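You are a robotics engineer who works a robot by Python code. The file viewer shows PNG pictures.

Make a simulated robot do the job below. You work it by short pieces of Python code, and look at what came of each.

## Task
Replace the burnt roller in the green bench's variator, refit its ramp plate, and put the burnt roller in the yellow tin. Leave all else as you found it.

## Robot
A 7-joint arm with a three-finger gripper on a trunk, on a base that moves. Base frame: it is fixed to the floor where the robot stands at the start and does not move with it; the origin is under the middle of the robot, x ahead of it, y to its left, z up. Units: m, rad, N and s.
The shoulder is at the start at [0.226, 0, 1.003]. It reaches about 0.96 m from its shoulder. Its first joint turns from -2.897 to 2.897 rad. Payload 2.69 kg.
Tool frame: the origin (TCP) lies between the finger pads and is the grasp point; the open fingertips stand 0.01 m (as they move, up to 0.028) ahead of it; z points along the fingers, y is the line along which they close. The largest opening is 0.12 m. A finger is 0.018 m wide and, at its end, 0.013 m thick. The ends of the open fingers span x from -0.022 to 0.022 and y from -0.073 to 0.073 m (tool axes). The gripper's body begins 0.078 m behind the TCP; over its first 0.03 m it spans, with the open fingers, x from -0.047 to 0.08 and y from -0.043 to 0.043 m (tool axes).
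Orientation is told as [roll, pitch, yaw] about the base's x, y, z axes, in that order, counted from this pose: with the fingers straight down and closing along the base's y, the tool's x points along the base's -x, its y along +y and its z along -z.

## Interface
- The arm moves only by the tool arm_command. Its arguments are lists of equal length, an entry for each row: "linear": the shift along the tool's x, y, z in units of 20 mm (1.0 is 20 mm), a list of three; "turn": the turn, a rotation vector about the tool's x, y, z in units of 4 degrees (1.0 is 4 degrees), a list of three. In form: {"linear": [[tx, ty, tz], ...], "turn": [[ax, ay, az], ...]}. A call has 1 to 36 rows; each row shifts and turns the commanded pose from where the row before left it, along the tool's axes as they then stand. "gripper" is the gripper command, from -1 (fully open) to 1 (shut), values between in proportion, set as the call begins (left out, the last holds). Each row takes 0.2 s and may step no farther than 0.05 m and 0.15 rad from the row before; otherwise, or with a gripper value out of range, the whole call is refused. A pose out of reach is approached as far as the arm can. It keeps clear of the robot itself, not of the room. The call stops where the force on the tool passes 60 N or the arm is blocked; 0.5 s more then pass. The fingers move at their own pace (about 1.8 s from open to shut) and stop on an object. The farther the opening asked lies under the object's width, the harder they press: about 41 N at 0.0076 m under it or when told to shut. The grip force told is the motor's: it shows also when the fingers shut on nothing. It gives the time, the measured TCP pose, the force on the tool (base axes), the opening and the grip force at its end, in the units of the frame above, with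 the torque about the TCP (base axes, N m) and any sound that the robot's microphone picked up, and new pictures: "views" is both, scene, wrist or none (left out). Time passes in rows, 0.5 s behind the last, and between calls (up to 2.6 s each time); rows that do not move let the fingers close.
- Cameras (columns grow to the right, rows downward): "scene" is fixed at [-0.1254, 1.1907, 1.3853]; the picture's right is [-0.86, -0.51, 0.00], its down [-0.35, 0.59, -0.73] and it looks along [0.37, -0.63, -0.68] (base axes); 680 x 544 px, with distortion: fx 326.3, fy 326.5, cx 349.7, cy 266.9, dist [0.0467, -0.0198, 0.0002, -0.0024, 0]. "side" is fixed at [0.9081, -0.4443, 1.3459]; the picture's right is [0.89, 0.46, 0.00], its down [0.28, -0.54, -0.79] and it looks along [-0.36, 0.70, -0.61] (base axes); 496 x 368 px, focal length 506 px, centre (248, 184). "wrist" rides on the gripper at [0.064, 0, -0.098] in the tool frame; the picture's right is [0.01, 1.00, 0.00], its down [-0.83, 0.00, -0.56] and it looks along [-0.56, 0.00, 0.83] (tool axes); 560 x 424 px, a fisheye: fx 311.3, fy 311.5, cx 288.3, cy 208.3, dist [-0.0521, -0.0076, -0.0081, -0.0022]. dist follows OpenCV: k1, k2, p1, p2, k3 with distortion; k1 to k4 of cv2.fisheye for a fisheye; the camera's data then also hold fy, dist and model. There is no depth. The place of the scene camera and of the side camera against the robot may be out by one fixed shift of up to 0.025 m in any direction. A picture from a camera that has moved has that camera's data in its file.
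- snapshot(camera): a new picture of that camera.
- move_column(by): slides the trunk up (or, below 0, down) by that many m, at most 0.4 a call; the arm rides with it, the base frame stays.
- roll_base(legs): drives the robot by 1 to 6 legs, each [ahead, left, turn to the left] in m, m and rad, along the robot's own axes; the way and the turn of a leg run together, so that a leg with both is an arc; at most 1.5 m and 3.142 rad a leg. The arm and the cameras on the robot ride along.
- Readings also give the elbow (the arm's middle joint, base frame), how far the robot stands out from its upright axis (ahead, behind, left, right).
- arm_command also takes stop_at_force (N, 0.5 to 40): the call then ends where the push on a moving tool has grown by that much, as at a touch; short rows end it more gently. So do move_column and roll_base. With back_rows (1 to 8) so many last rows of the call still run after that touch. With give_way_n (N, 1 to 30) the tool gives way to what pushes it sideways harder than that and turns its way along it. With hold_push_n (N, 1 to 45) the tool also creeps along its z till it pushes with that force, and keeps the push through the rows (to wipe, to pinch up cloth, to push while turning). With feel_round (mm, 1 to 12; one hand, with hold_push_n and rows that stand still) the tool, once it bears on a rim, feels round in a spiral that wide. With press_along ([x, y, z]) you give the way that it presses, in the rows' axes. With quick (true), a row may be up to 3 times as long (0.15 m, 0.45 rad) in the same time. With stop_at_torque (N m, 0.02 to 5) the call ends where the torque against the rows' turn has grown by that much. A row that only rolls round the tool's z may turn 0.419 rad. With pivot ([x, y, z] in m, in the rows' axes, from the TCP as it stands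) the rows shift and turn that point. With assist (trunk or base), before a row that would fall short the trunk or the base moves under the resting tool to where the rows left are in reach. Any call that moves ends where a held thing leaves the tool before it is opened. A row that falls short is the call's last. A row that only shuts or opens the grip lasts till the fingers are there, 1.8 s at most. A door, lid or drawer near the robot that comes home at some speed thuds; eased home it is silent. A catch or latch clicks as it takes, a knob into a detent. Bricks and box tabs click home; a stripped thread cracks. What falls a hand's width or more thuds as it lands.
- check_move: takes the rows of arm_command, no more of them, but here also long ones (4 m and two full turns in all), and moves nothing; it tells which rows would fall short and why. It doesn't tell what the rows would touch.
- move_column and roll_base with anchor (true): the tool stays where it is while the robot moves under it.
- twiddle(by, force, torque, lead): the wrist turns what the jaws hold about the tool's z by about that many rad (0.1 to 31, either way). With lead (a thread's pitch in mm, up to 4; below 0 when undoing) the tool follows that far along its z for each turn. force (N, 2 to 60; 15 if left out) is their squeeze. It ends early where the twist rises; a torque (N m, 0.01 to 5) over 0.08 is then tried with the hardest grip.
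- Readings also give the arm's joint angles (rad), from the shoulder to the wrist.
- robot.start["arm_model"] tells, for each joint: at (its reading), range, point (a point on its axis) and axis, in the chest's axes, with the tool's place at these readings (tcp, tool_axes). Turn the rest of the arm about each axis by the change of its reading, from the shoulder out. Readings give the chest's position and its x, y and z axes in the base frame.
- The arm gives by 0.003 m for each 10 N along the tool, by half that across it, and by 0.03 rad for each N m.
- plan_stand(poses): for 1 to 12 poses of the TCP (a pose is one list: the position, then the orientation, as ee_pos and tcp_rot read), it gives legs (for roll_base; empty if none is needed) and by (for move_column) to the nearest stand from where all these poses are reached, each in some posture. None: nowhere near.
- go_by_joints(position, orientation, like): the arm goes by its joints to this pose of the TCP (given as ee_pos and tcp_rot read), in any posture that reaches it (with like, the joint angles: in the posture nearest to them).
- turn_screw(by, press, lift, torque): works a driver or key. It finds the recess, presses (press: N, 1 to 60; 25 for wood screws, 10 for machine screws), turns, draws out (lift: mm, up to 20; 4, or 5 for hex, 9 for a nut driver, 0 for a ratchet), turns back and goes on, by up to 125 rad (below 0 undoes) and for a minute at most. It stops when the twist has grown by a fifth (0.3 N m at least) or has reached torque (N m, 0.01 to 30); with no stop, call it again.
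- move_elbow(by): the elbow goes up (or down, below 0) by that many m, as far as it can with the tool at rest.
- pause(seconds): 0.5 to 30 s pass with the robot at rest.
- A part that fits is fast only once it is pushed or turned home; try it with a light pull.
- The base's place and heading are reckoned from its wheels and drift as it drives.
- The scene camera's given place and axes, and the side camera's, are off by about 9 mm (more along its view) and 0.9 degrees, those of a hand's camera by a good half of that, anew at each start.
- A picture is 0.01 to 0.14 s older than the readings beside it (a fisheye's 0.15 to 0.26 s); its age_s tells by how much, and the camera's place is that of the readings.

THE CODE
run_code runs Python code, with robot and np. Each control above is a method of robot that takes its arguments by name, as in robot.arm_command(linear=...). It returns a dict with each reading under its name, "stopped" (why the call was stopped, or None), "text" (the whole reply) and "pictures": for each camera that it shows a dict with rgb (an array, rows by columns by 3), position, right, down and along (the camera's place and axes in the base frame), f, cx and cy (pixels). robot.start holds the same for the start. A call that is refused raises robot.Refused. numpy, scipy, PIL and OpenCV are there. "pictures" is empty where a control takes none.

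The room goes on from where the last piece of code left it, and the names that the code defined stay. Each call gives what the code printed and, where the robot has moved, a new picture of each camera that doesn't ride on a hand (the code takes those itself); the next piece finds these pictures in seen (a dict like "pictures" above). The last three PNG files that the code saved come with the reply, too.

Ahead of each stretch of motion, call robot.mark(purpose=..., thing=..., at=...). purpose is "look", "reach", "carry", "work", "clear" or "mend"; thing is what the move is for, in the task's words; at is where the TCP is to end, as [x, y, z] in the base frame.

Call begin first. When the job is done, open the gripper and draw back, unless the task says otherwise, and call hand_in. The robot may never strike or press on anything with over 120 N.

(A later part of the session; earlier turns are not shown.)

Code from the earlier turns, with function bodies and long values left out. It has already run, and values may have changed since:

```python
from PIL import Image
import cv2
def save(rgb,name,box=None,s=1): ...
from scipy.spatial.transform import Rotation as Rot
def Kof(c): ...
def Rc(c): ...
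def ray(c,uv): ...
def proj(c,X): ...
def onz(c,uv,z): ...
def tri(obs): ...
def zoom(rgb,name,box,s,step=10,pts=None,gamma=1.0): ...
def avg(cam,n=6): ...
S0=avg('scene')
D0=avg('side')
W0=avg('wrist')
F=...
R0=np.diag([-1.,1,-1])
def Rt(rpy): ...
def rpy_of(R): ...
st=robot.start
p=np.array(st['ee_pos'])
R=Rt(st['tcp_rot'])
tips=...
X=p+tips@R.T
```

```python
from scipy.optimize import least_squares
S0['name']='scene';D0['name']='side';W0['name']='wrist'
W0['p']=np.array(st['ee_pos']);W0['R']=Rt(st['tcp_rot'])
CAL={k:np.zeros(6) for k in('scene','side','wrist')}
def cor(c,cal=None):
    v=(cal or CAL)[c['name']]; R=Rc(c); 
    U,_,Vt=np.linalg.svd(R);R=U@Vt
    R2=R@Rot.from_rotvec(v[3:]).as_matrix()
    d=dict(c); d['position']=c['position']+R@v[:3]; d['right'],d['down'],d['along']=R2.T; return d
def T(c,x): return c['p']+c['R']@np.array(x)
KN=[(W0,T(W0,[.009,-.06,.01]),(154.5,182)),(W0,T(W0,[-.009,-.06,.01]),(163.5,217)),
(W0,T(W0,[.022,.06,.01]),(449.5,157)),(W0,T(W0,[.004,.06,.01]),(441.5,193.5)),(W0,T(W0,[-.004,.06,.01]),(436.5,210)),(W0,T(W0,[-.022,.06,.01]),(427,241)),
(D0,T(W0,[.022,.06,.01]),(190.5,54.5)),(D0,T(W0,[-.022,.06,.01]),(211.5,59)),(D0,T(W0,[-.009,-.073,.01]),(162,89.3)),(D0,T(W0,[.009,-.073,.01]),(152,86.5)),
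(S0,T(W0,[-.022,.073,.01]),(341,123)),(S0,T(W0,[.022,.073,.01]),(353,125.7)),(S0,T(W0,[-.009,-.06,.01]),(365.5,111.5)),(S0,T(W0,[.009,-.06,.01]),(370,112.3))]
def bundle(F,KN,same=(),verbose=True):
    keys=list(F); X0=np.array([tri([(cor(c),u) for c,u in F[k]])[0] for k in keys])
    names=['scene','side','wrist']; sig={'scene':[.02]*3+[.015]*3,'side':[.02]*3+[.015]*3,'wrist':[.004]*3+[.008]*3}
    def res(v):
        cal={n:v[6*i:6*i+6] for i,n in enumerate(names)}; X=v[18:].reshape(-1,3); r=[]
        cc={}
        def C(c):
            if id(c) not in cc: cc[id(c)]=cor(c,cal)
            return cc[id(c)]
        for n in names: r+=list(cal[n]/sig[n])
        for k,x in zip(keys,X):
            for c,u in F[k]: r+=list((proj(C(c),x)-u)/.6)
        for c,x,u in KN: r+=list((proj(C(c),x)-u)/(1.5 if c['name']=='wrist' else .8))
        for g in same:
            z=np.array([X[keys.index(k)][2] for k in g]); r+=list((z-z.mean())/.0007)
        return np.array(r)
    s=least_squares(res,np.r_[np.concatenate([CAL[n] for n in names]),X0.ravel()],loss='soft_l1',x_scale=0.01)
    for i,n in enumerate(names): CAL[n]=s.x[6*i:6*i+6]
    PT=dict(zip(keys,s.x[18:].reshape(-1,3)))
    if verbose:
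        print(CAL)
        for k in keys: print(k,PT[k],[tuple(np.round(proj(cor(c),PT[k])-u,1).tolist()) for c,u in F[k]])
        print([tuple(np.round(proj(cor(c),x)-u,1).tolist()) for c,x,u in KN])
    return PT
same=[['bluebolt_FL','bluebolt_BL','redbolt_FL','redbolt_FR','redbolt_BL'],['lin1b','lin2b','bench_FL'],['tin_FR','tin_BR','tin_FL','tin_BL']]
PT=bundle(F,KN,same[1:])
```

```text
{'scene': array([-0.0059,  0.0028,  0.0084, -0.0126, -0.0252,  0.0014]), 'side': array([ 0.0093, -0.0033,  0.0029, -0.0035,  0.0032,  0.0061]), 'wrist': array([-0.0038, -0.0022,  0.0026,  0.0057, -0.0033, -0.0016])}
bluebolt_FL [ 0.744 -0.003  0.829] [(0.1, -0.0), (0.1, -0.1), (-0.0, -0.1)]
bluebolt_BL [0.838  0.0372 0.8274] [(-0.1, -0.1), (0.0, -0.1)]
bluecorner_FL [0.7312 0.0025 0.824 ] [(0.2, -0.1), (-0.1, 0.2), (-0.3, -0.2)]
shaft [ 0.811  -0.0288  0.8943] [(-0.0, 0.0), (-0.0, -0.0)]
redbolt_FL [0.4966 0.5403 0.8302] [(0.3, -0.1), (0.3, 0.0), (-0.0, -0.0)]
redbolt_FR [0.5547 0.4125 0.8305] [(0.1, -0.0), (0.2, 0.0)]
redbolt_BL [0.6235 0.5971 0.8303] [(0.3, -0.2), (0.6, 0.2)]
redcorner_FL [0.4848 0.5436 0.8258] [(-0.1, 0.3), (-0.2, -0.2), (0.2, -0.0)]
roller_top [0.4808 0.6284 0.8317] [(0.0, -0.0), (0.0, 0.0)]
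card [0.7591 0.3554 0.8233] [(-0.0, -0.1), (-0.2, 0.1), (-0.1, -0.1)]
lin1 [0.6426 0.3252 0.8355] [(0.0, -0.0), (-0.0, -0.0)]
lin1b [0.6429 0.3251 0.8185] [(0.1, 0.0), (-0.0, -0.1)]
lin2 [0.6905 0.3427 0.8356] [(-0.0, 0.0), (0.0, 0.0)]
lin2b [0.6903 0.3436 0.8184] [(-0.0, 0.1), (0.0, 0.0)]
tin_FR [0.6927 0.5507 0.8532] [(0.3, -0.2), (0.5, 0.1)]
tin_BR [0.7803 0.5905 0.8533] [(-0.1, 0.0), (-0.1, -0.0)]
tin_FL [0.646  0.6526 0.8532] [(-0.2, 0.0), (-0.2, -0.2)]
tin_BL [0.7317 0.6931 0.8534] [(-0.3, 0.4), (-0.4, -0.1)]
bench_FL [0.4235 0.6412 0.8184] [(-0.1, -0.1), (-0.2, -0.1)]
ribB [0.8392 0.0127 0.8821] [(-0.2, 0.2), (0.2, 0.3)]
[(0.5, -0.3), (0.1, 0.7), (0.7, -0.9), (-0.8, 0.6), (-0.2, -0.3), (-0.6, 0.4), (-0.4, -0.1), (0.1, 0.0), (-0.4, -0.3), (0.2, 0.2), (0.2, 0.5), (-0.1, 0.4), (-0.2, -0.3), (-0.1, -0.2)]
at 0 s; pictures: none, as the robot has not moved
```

```python
D=cor(D0);S=cor(S0);W=cor(W0)
ZB=0.819
def circ(c,r,z,n=48): 
    t=np.linspace(0,2*np.pi,n,endpoint=False); return np.c_[c[0]+r*np.cos(t),c[1]+r*np.sin(t),np.full(n,z)]
sh=PT['shaft']
def fitc(c,uv,ctr,z0,r0):
    def f(v): 
        X=onz(c,uv,v[0]); return np.linalg.norm(X[:,:2]-ctr[:2],axis=1)-v[1]
    s=least_squares(f,[z0,r0]); return s.x,s.fun*1000
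def zp(box,s,L): return np.array(L)/s+np.array(box[:2])-.5
b=(260,230)
print('plate',fitc(D,zp(b,8,[(500,194),(216,410),(858,470),(400,655),(700,660),(700,232),(350,222),(280,560),(800,590)]),sh,.88,.048))
print('hubtop',fitc(D,zp(b,8,[(441,370),(638,378),(543,452),(480,432),(610,430)]),sh,.89,.015))
print('hubbot',fitc(D,zp(b,8,[(434,415),(540,497),(470,475),(610,472)]),sh,.89,.015))
print('shaft',fitc(D,zp(b,8,[(492,352),(594,356),(542,313),(545,393)]),sh,.89,.007))
print('housing top',fitc(D,zp(b,8,[(500,740),(620,740),(750,690),(330,660),(200,430)]),sh,.87,.05))
print('housing bot',fitc(D,zp(b,8,[(550,815),(400,780),(700,780),(270,670)]),sh,.86,.05))
for n,u in dict(A=(245,270),B=(803,287),C=(555,675)).items():
    x=onz(D,zp(b,8,u),.882); d=x-sh; print(n,x,np.hypot(*d[:2]),np.degrees(np.arctan2(d[1],d[0])))
# card corners
print('card bottom R',onz(D,(418,348),.823), tri([(D,(418,348)),(S,(297.7,117.5))]))
ang=np.radians(24.3); eu=np.array([np.cos(ang),np.sin(ang),0]); ev=np.array([-np.sin(ang),np.cos(ang),0])
def ortho(c,ctr,hw,hh,z,res,eu=eu,ev=ev):
    a=np.arange(-hw,hw,res);b=np.arange(-hh,hh,res)
    A,B=np.meshgrid(a,b)
    X=np.array([ctr[0],ctr[1],z])-A[...,None]*ev-B[...,None]*eu
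    u=proj(c,X.reshape(-1,3)).reshape(*A.shape,2).astype(np.float32)
    return cv2.remap(c['rgb'],u[...,0],u[...,1],cv2.INTER_CUBIC)
ctr=np.array([.74,.29])
o=np.vstack([ortho(c,ctr,.55,.2,ZB,.001) for c in (D,S,W)]); Image.fromarray(o).save('a.png')
for k in PT: print(k,PT[k]@eu,PT[k]@ev)
# card top corners from scene, assuming same v as the bottom corners
for u,v in(((210,78.5),PT['card']@ev),((254.5,50.3),onz(D,(418,348),.823)@ev)):
    d=ray(S,u);t=(v-S['position']@ev)/(d@ev);x=S['position']+t*d;print(x,x@eu,x@ev)
```

```text
plate (array([0.8794, 0.0482]), array([-0.7972, -0.6102,  0.0459,  1.4908, -0.1313,  1.7814, -0.4758, -0.3418, -0.9617]))
hubtop (array([0.8894, 0.0146]), array([-0.0905,  0.2287,  0.2137,  0.1895, -0.5415]))
hubbot (array([0.8793, 0.0146]), array([ 0.1394, -0.0061,  0.1694, -0.3028]))
shaft (array([0.8946, 0.0077]), array([-0.3652, -0.033 ,  0.1611,  0.237 ]))
housing top (array([0.8681, 0.0496]), array([ 0.8765,  0.5515, -0.3174, -1.3606,  0.25  ]))
housing bot (array([0.842 , 0.0431]), array([ 0.2369, -0.5589,  1.0996, -0.7775]))
A [ 0.761  -0.0222  0.882 ] 0.05045541783281261 172.49013626218175
B [0.8397 0.0136 0.882 ] 0.05118641897504668 55.92410492463454
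C [ 0.8306 -0.0739  0.882 ] 0.049120313638193976 -66.54066948849896
card bottom R [ 0.9316 -0.0272  0.823 ] (array([ 0.931 , -0.0281,  0.8233]), [array([-0.6,  0.2]), array([-0.2, -0.1])])
bluebolt_FL 0.6768571688609986 -0.30889639887137355
bluebolt_BL 0.7790840159542559 -0.3109498860490741
bluecorner_FL 0.6674692935112492 -0.2986379014382372
shaft 0.727318280535942 -0.36001584840954187
redbolt_FL 0.6749624420719071 0.28805618391995474
redbolt_FR 0.6752864005274588 0.1476538137482535
redbolt_BL 0.8139505461309561 0.2875838483096109
redcorner_FL 0.6655635274515709 0.29597104278050207
roller_top 0.6967899342541293 0.37491342182407533
card 0.8380887501133071 0.011502084018063475
lin1 0.7195179881481668 0.03192074829638189
lin1b 0.7197414686121473 0.03167668178807347
lin2 0.7703351648984504 0.028197966342088685
lin2b 0.7705381571461581 0.029068609892086913
tin_FR 0.8579853052322103 0.21686903978174168
tin_BR 0.9541682943500489 0.2171233791630184
tin_FL 0.8573826441419707 0.32896673088270734
tin_BL 0.9521256355466093 0.33062386884318823
bench_FL 0.6498184609003878 0.4101742632174197
ribB 0.7700842264819989 -0.3338120197901171
[0.8929 0.4158 1.0832] 0.9848715551019046 0.01150208401806363
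[1.063  0.0321 1.081 ] 0.9820859965673369 -0.4081677134205162
at 0 s; pictures: a.png
```

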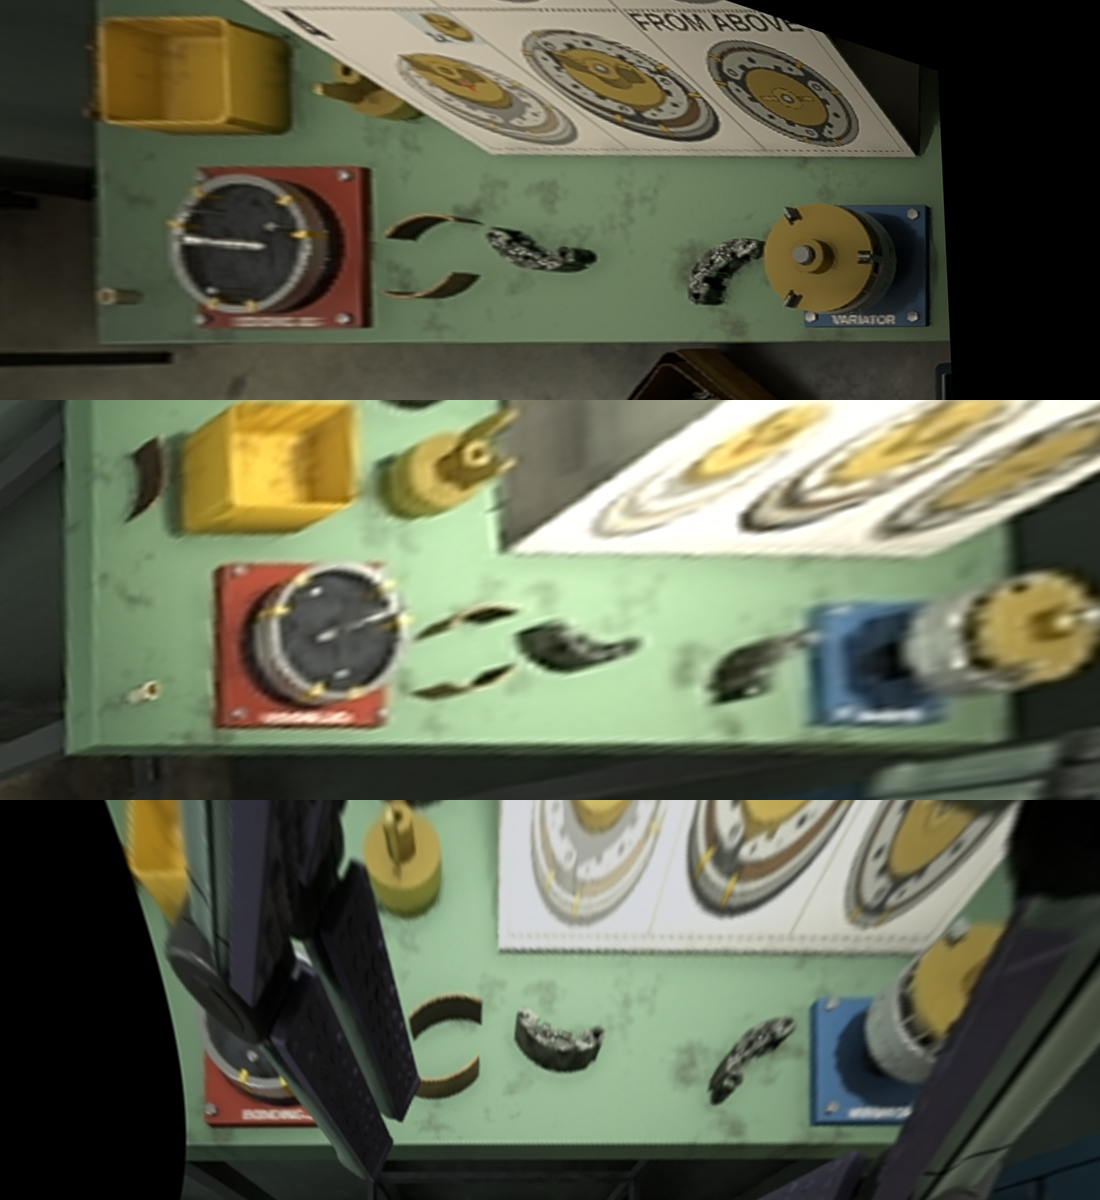

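```python
from scipy.interpolate import PchipInterpolator
last=robot.start
def pose(r=None):
    r=r or last; return np.array(r['ee_pos']),Rt(r['tcp_rot'])
def gcmd(w): return float(np.clip(1-2*w/.12,-1,1))
def rows_from(p,R,poses):
    L=[];Tn=[]
    for q,Q in poses:
        L.append((R.T@(q-p)/.02).tolist()); Tn.append((Rot.from_matrix(R.T@Q).as_rotvec()/np.radians(4)).tolist()); p,R=q,Q
    return L,Tn
def path(way,vmax=.04,wmax=.12,blend=.03,start=None,acc=.012):
    # polyline through (pos,R) with rounded corners and an eased speed
    p,R=start or pose(); pts=[(p,R)]+[(np.array(a,float),b) for a,b in way]
    k=vmax/wmax; ds=.0005; Pn=[p];Qn=[Rot.from_matrix(R).as_quat()]
    for (a,A),(b,B) in zip(pts[:-1],pts[1:]):
        rv=Rot.from_matrix(A.T@B).as_rotvec(); n=max(1,int(np.ceil(max(np.linalg.norm(b-a),k*np.linalg.norm(rv))/ds)))
        for t in np.arange(1,n+1)/n:
            Pn.append(a+(b-a)*t); q=(Rot.from_matrix(A)*Rot.from_rotvec(rv*t)).as_quat(); Qn.append(q if q@Qn[-1]>0 else -q)
    A=np.c_[Pn,Qn]; m=min(int(blend/ds),len(A)-1)
    if m>0 and len(pts)>2:
        E=np.vstack([2*A[0]-A[m:0:-1],A,2*A[-1]-A[-2:-m-2:-1]]) if False else np.vstack([np.repeat(A[:1],2*m,0),A,np.repeat(A[-1:],2*m,0)])
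        w=np.hanning(2*m+1);w/=w.sum(); A=np.array([np.convolve(E[:,i],w,'valid') for i in range(7)]).T
    rr=Rot.from_quat(A[:,3:]); d=np.maximum(np.linalg.norm(np.diff(A[:,:3],axis=0),axis=1),k*(rr[:-1].inv()*rr[1:]).magnitude())+1e-9
    s=np.r_[0,np.cumsum(d)]; n=1
    while True:
        i=np.arange(n); v=np.minimum(vmax,np.minimum(acc*(i+.6),acc*(n-i-.5)))
        if v.sum()>=s[-1]: break
        n+=1
    si=np.cumsum(v)/v.sum()*s[-1]; B=np.array([np.interp(si,s,A[:,i]) for i in range(7)]).T
    return [(b[:3],Rot.from_quat(b[3:]).as_matrix()) for b in B]
def show(r):
    print({k:r[k] for k in('stopped','time','ee_pos','tcp_rot','wrist_force','torque','gripper_width','finger_force','joint angles','elbow')})
    for l in r['text'].split('\n'):
        if not l.startswith(('time','ee_pos','tcp_rot','wrist_force','torque','gripper_width','finger_force','joint','elbow','trunk travel','robot x','stands out','chest')): print('  >',l)
def go(way,w=None,hold=0,vmax=.04,wmax=.12,blend=.03,acc=.012,**kw):
    global last
    ps=path(way,vmax,wmax,blend,acc=acc); ps+= [ps[-1]]*hold
    L,Tn=rows_from(*pose(),ps); assert len(L)<=36,len(L)
    if w is not None: kw['gripper']=gcmd(w)
    last=robot.arm_command(linear=L,turn=Tn,**kw); show(last)
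    print('rows',len(L),'err mm',(pose()[0]-ps[-1][0])*1000,'deg',np.degrees(Rot.from_matrix(pose()[1]@ps[-1][1].T).as_rotvec()))
    return last
def check(way,**k):
    L,Tn=rows_from(*pose(),[(np.array(a,float),b) for a,b in way]); print(robot.check_move(linear=L,turn=Tn)['text'])
def shot(cam,n=4):
    c=avg(cam,n); c['name']=cam; c['p'],c['R']=pose(); return c
def uv(u,v,z): return u*eu+v*ev+np.array([0,0,z])
RB=Rt([0,0,ang])
tgt=np.array([sh[0],sh[1],.96])
check([(tgt,RB),([sh[0],sh[1],.908],RB),(tgt,RB),(uv(.769,-.152,.96),RB),(uv(.769,-.152,.86),RB)])
robot.mark(purpose='reach',thing='ramp plate',at=tgt.tolist())
go([(tgt,RB)],w=.048)
W1=shot('wrist');D1=shot('side');S1=shot('scene')
zoom(W1['rgb'],'a.png',(0,0,560,424),2.4,step=20)
zoom(D1['rgb'],'b.png',(240,130,440,368),5)
```

```text
every row is in reach
{'stopped': None, 'time': 3.2, 'ee_pos': [0.81, -0.0271, 0.958], 'tcp_rot': [0.0, 0.001, 0.429], 'wrist_force': [-0.3, -0.5, 0.6], 'torque': [-0.03, -0.01, 0.01], 'gripper_width': 0.0475, 'finger_force': 0.1, 'joint angles': [-0.644, 1.946, 1.534, 1.302, 1.215, 1.702, 2.026], 'elbow': [0.5145, 0.1724, 1.1348]}
rows 14 err mm [-1.032   1.7177 -2.    ] deg [-0.0237  0.0522  0.2799]
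at 3 s; pictures: scene, side, a.png, b.png
```

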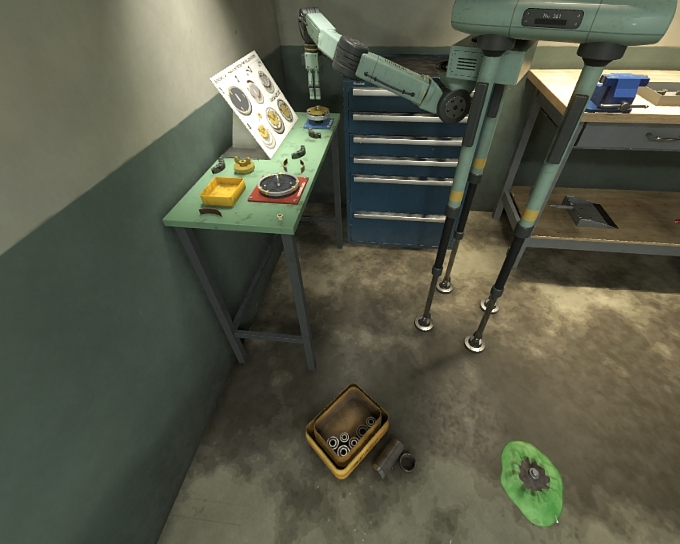

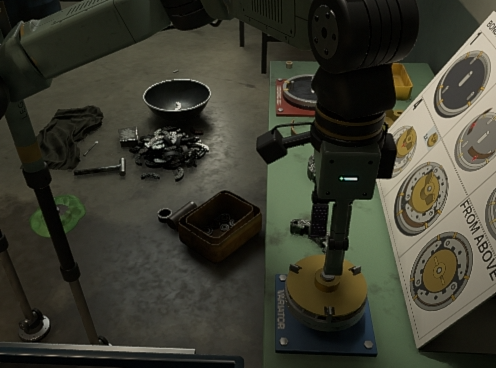

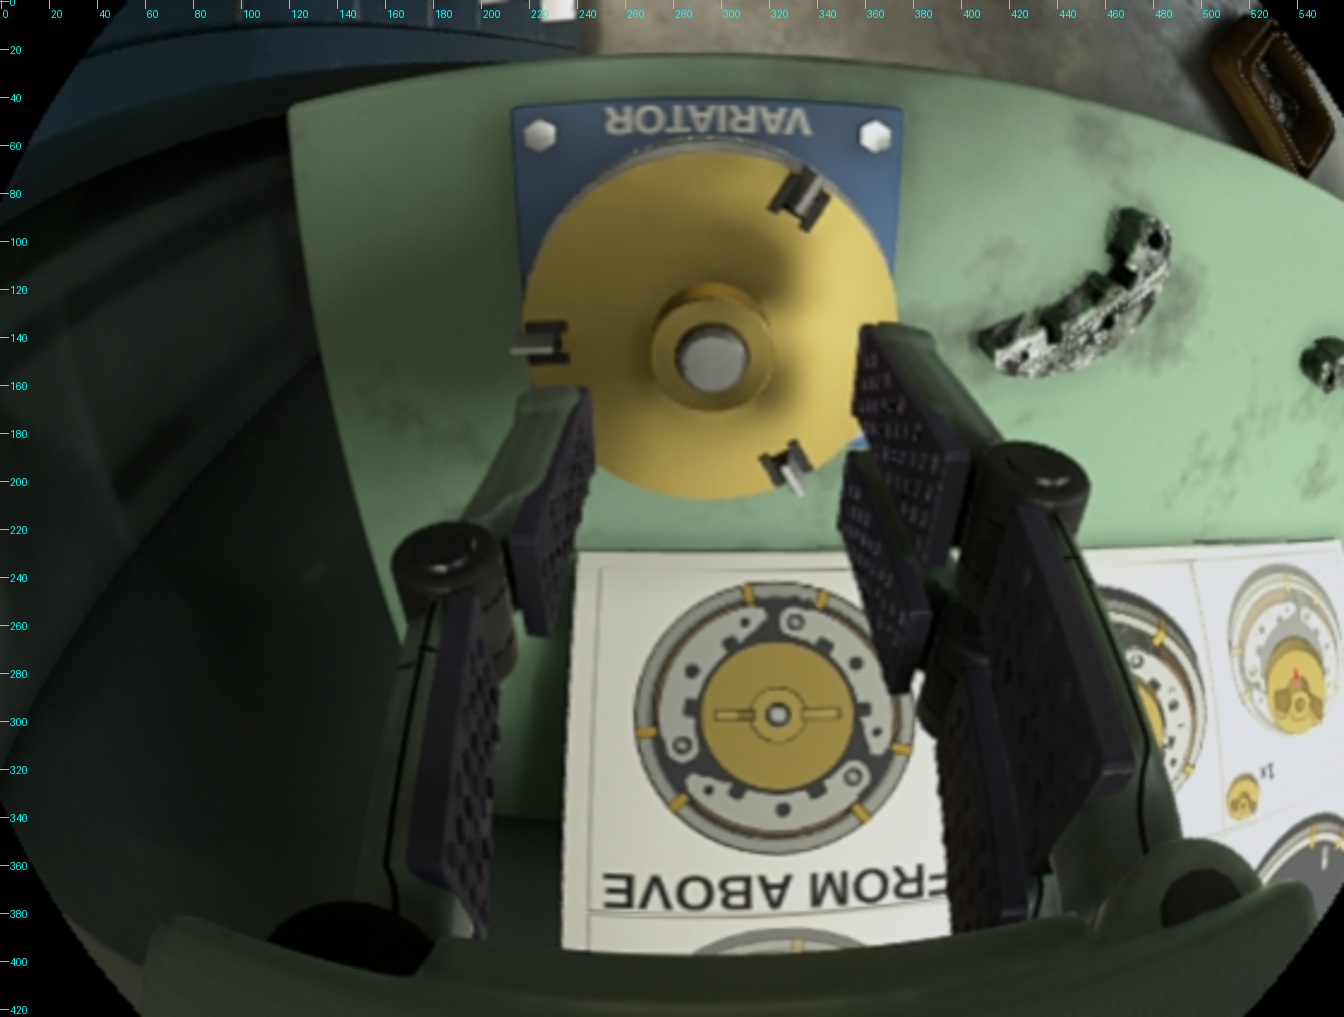

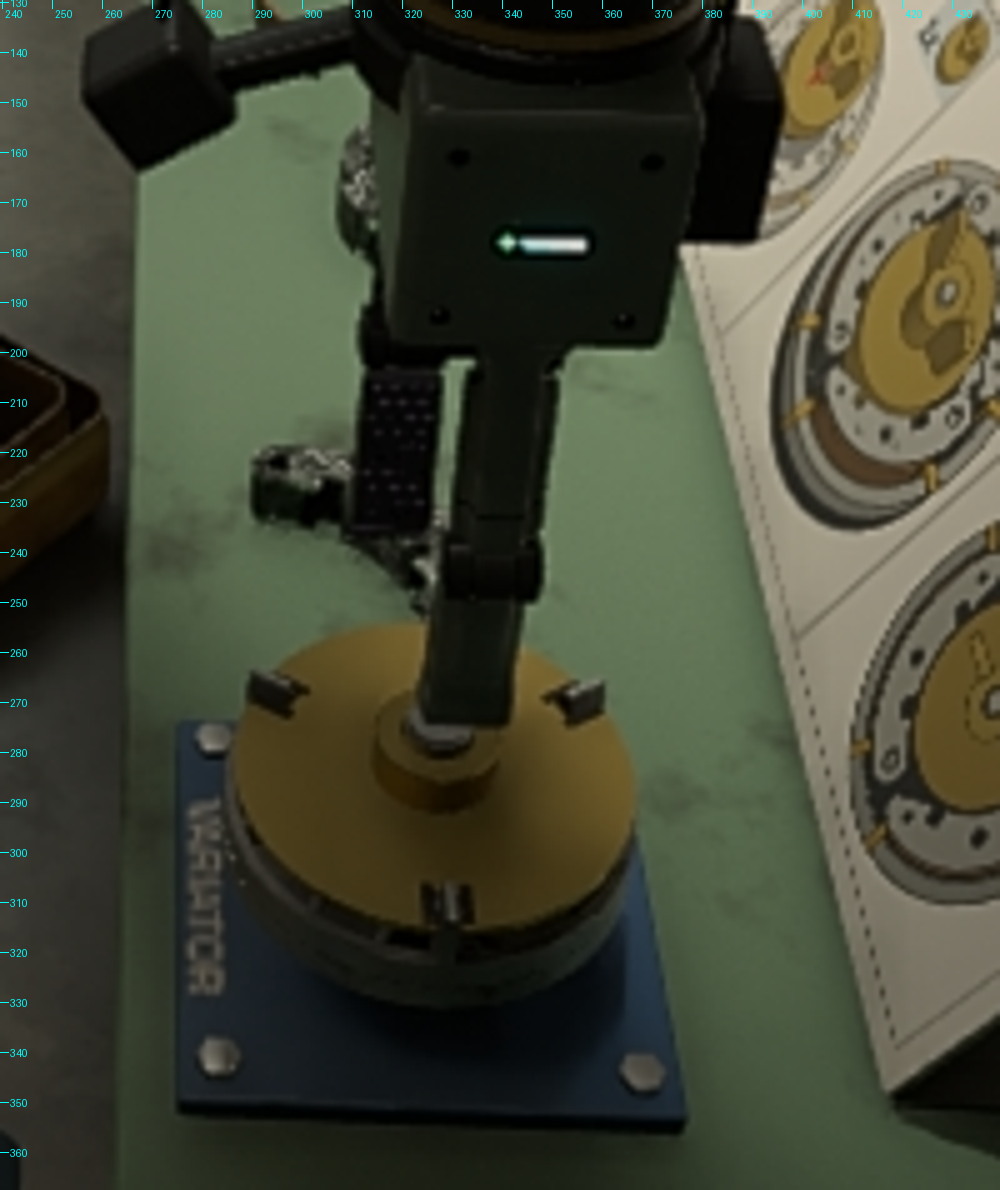

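```python
r=robot.snapshot(camera='wrist'); print(r['text'], r.keys())
print(last['text'])
for c in (W0,W1): print(c['R'].T@(c['position']-c['p']), (c['R'].T@Rc(c)).T.ravel())
Wc=cor(W1)
pts=np.vstack([circ(sh,.0077,.8946),circ(sh,.0146,.8894),circ(sh,.0482,.8794),[PT['bluebolt_FL'],PT['bluecorner_FL'],PT['ribB'],sh]])
zoom(W1['rgb'],'a.png',(200,30,390,220),6.5,pts=proj(Wc,pts))
zoom(W1['rgb'],'b.png',(200,120,410,300),6,gamma=.6)
```

```text
taken dict_keys(['stopped', 'text', 'taken', 'pictures'])
time: 3.2
ee_pos: [0.81, -0.0271, 0.958]
tcp_rot: [0.0, 0.001, 0.429]
wrist_force: [-0.3, -0.5, 0.6]
torque: [-0.03, -0.01, 0.01]
gripper_width: 0.0475
finger_force: 0.1
joint angles: [-0.644, 1.946, 1.534, 1.302, 1.215, 1.702, 2.026]
elbow: [0.5145, 0.1724, 1.1348]
joints allow a turn about the tool's z of: [0.873, -5.061]
trunk travel left (down, up): [-0.58, 0.033]
robot x, y, heading: [0.0023, 0.0017, 0.002]
stands out: [0.861, 0.306, 0.306, 0.306]
chest position: [0.1262, 0.001, 1.0021]
chest axes: [[1.0, 0.0, 0.0001], [0.0, 1.0, 0.0], [-0.0001, 0.0, 1.0]]
[ 0.0648 -0.0014 -0.0975] [ 0.0047  1.      0.     -0.8309  0.0039 -0.5563 -0.5562  0.0026  0.8309]
[ 0.0649 -0.0018 -0.0996] [ 0.0017  1.     -0.001  -0.831   0.001  -0.5561 -0.5562  0.0018  0.831 ]
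at 3 s; pictures: a.png, b.png
```

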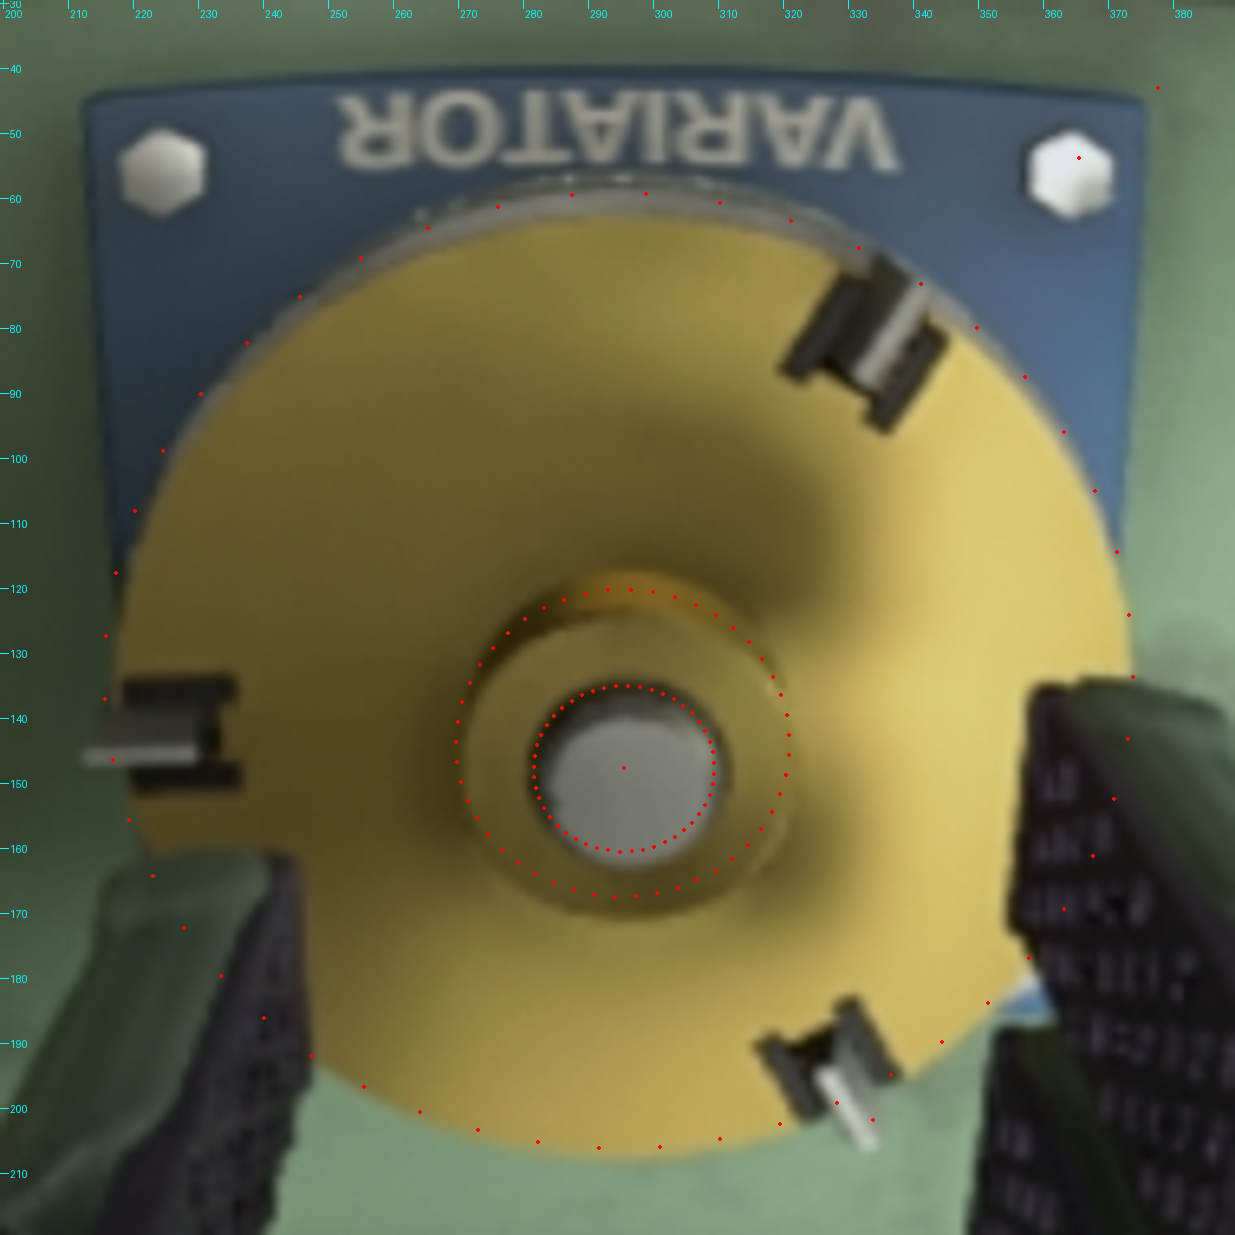

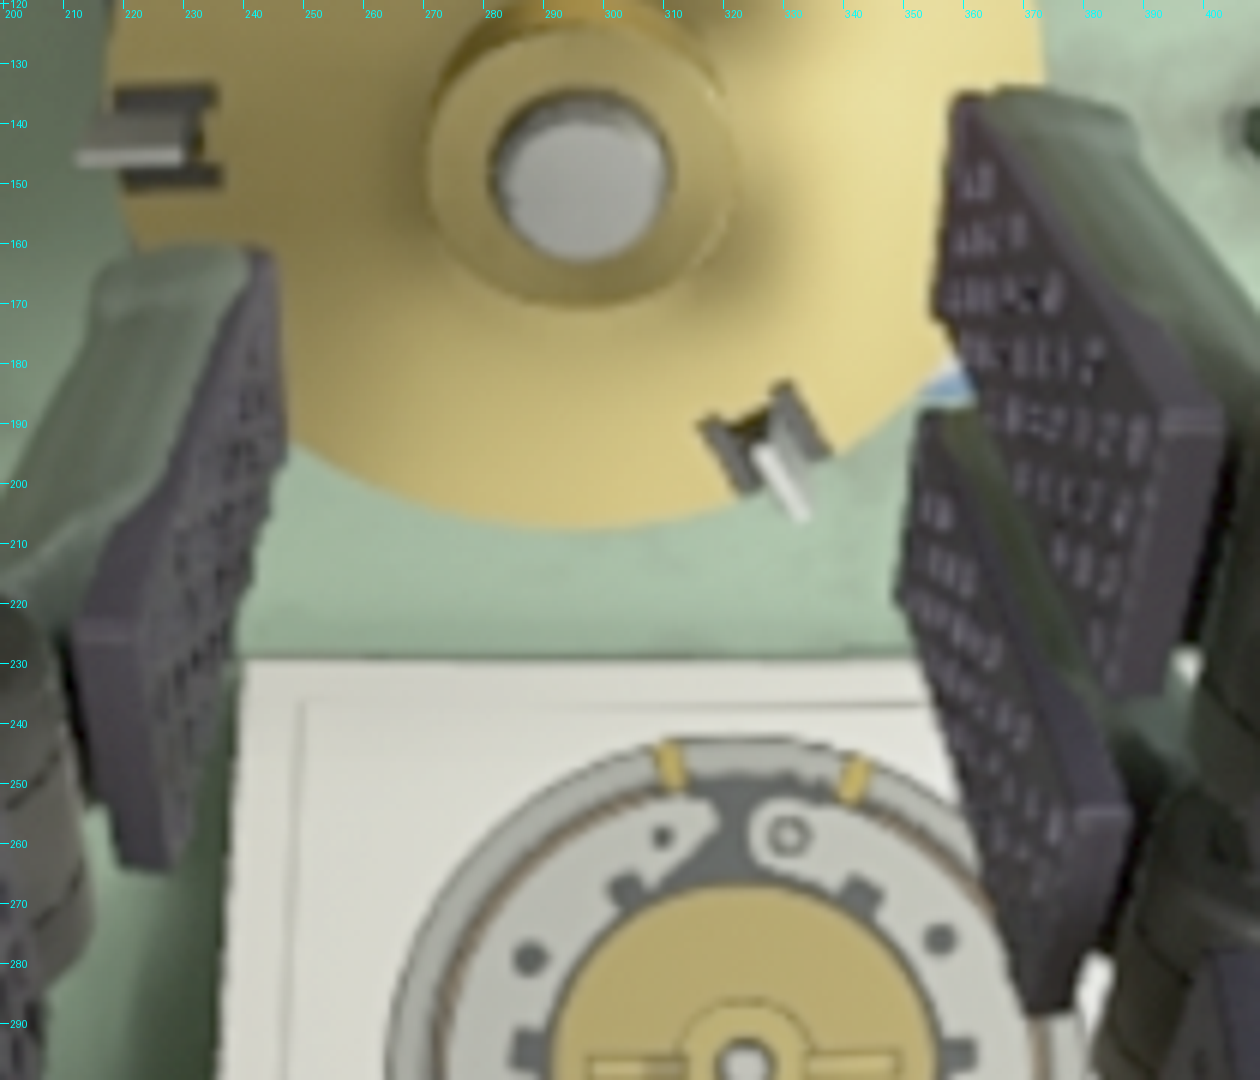

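```python
last=robot.pause(seconds=.5); show(last)
W1b=shot('wrist')
print(W1['position'],W1b['position'],np.abs(W1['rgb'].astype(float)-W1b['rgb']).mean())
g=lambda c:cv2.cvtColor(c['rgb'],cv2.COLOR_RGB2GRAY)[30:160,200:390].astype(np.float32)
print(cv2.phaseCorrelate(g(W1),g(W1b)))
for c in (W0,W1b): print(c['R'].T@(c['position']-c['p']), (c['R'].T@Rc(c)).T.ravel())
```

```text
{'stopped': None, 'time': 3.8, 'ee_pos': [0.8099, -0.0272, 0.958], 'tcp_rot': [0.0, 0.001, 0.429], 'wrist_force': [-0.2, 0.8, 0.4], 'torque': [-0.01, 0.0, -0.01], 'gripper_width': 0.0475, 'finger_force': 0.0, 'joint angles': [-0.646, 1.946, 1.534, 1.304, 1.215, 1.702, 2.026], 'elbow': [0.5114, 0.1753, 1.1364]}
  > mean force: [-0.05, -0.05, -0.06]
[ 0.7518 -0.0557  1.0577] [ 0.7516 -0.0557  1.0577] 4.675404312668464
((0.6947268669128448, 0.9874674917855515), 0.2007128263697212)
[ 0.0648 -0.0014 -0.0975] [ 0.0047  1.      0.     -0.8309  0.0039 -0.5563 -0.5562  0.0026  0.8309]
[ 0.065  -0.0017 -0.0996] [ 0.0019  1.     -0.0002 -0.8304  0.0015 -0.5572 -0.5571  0.0012  0.8303]
at 4 s; pictures: scene, side
```

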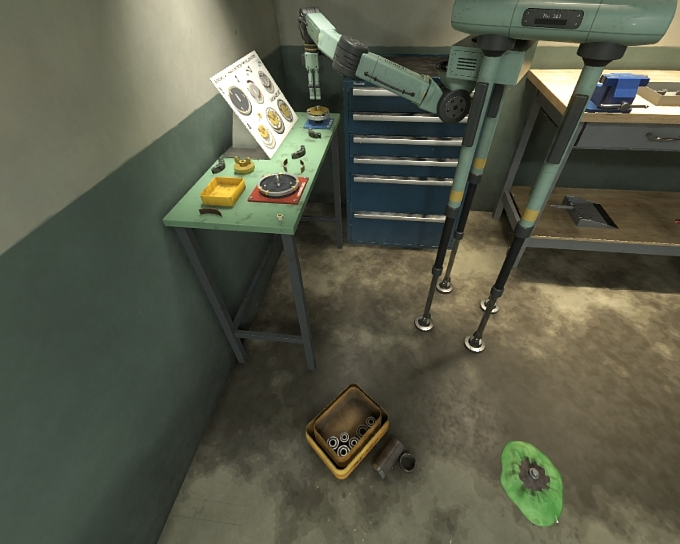

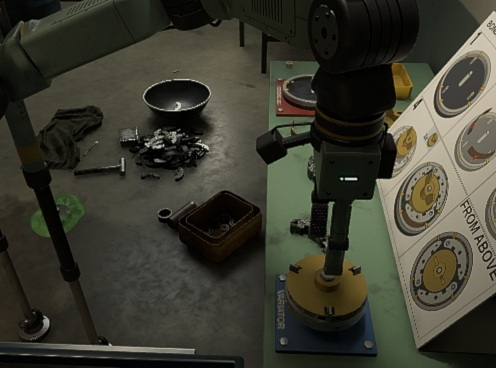

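```python
MT=np.array([.064,0,-.098]); M_=np.array([[.005,1,0],[-.831,.004,-.556],[-.556,.003,.831]]).T
U,_,Vt=np.linalg.svd(M_);MR=U@Vt
def tool_of(c):
    U,_,Vt=np.linalg.svd(Rc(c)); R=U@Vt@MR.T; return c['position']-R@MT,R
def pose(r=None): return tool_of(robot.snapshot(camera='wrist')['pictures']['wrist'])
W1=W1b
for c in (W0,W1): c['p'],c['R']=tool_of(c); print(c['p'],rpy_of(c['R']))
D1=shot('side');S1=shot('scene')
zoom(W1['rgb'],'a.png',(200,30,390,230),6,gamma=.8)
zoom(D1['rgb'],'b.png',(270,200,390,320),10,gamma=.6)
zoom(W1['rgb'],'c.png',(380,60,560,250),6,gamma=.8)
```

```text
[0.457  0.2132 0.9892] [-0.0001  0.0007 -0.0003]
[ 0.8099 -0.0292  0.9597] [ 0.     -0.0003  0.4259]
at 4 s; pictures: a.png, b.png, c.png
```

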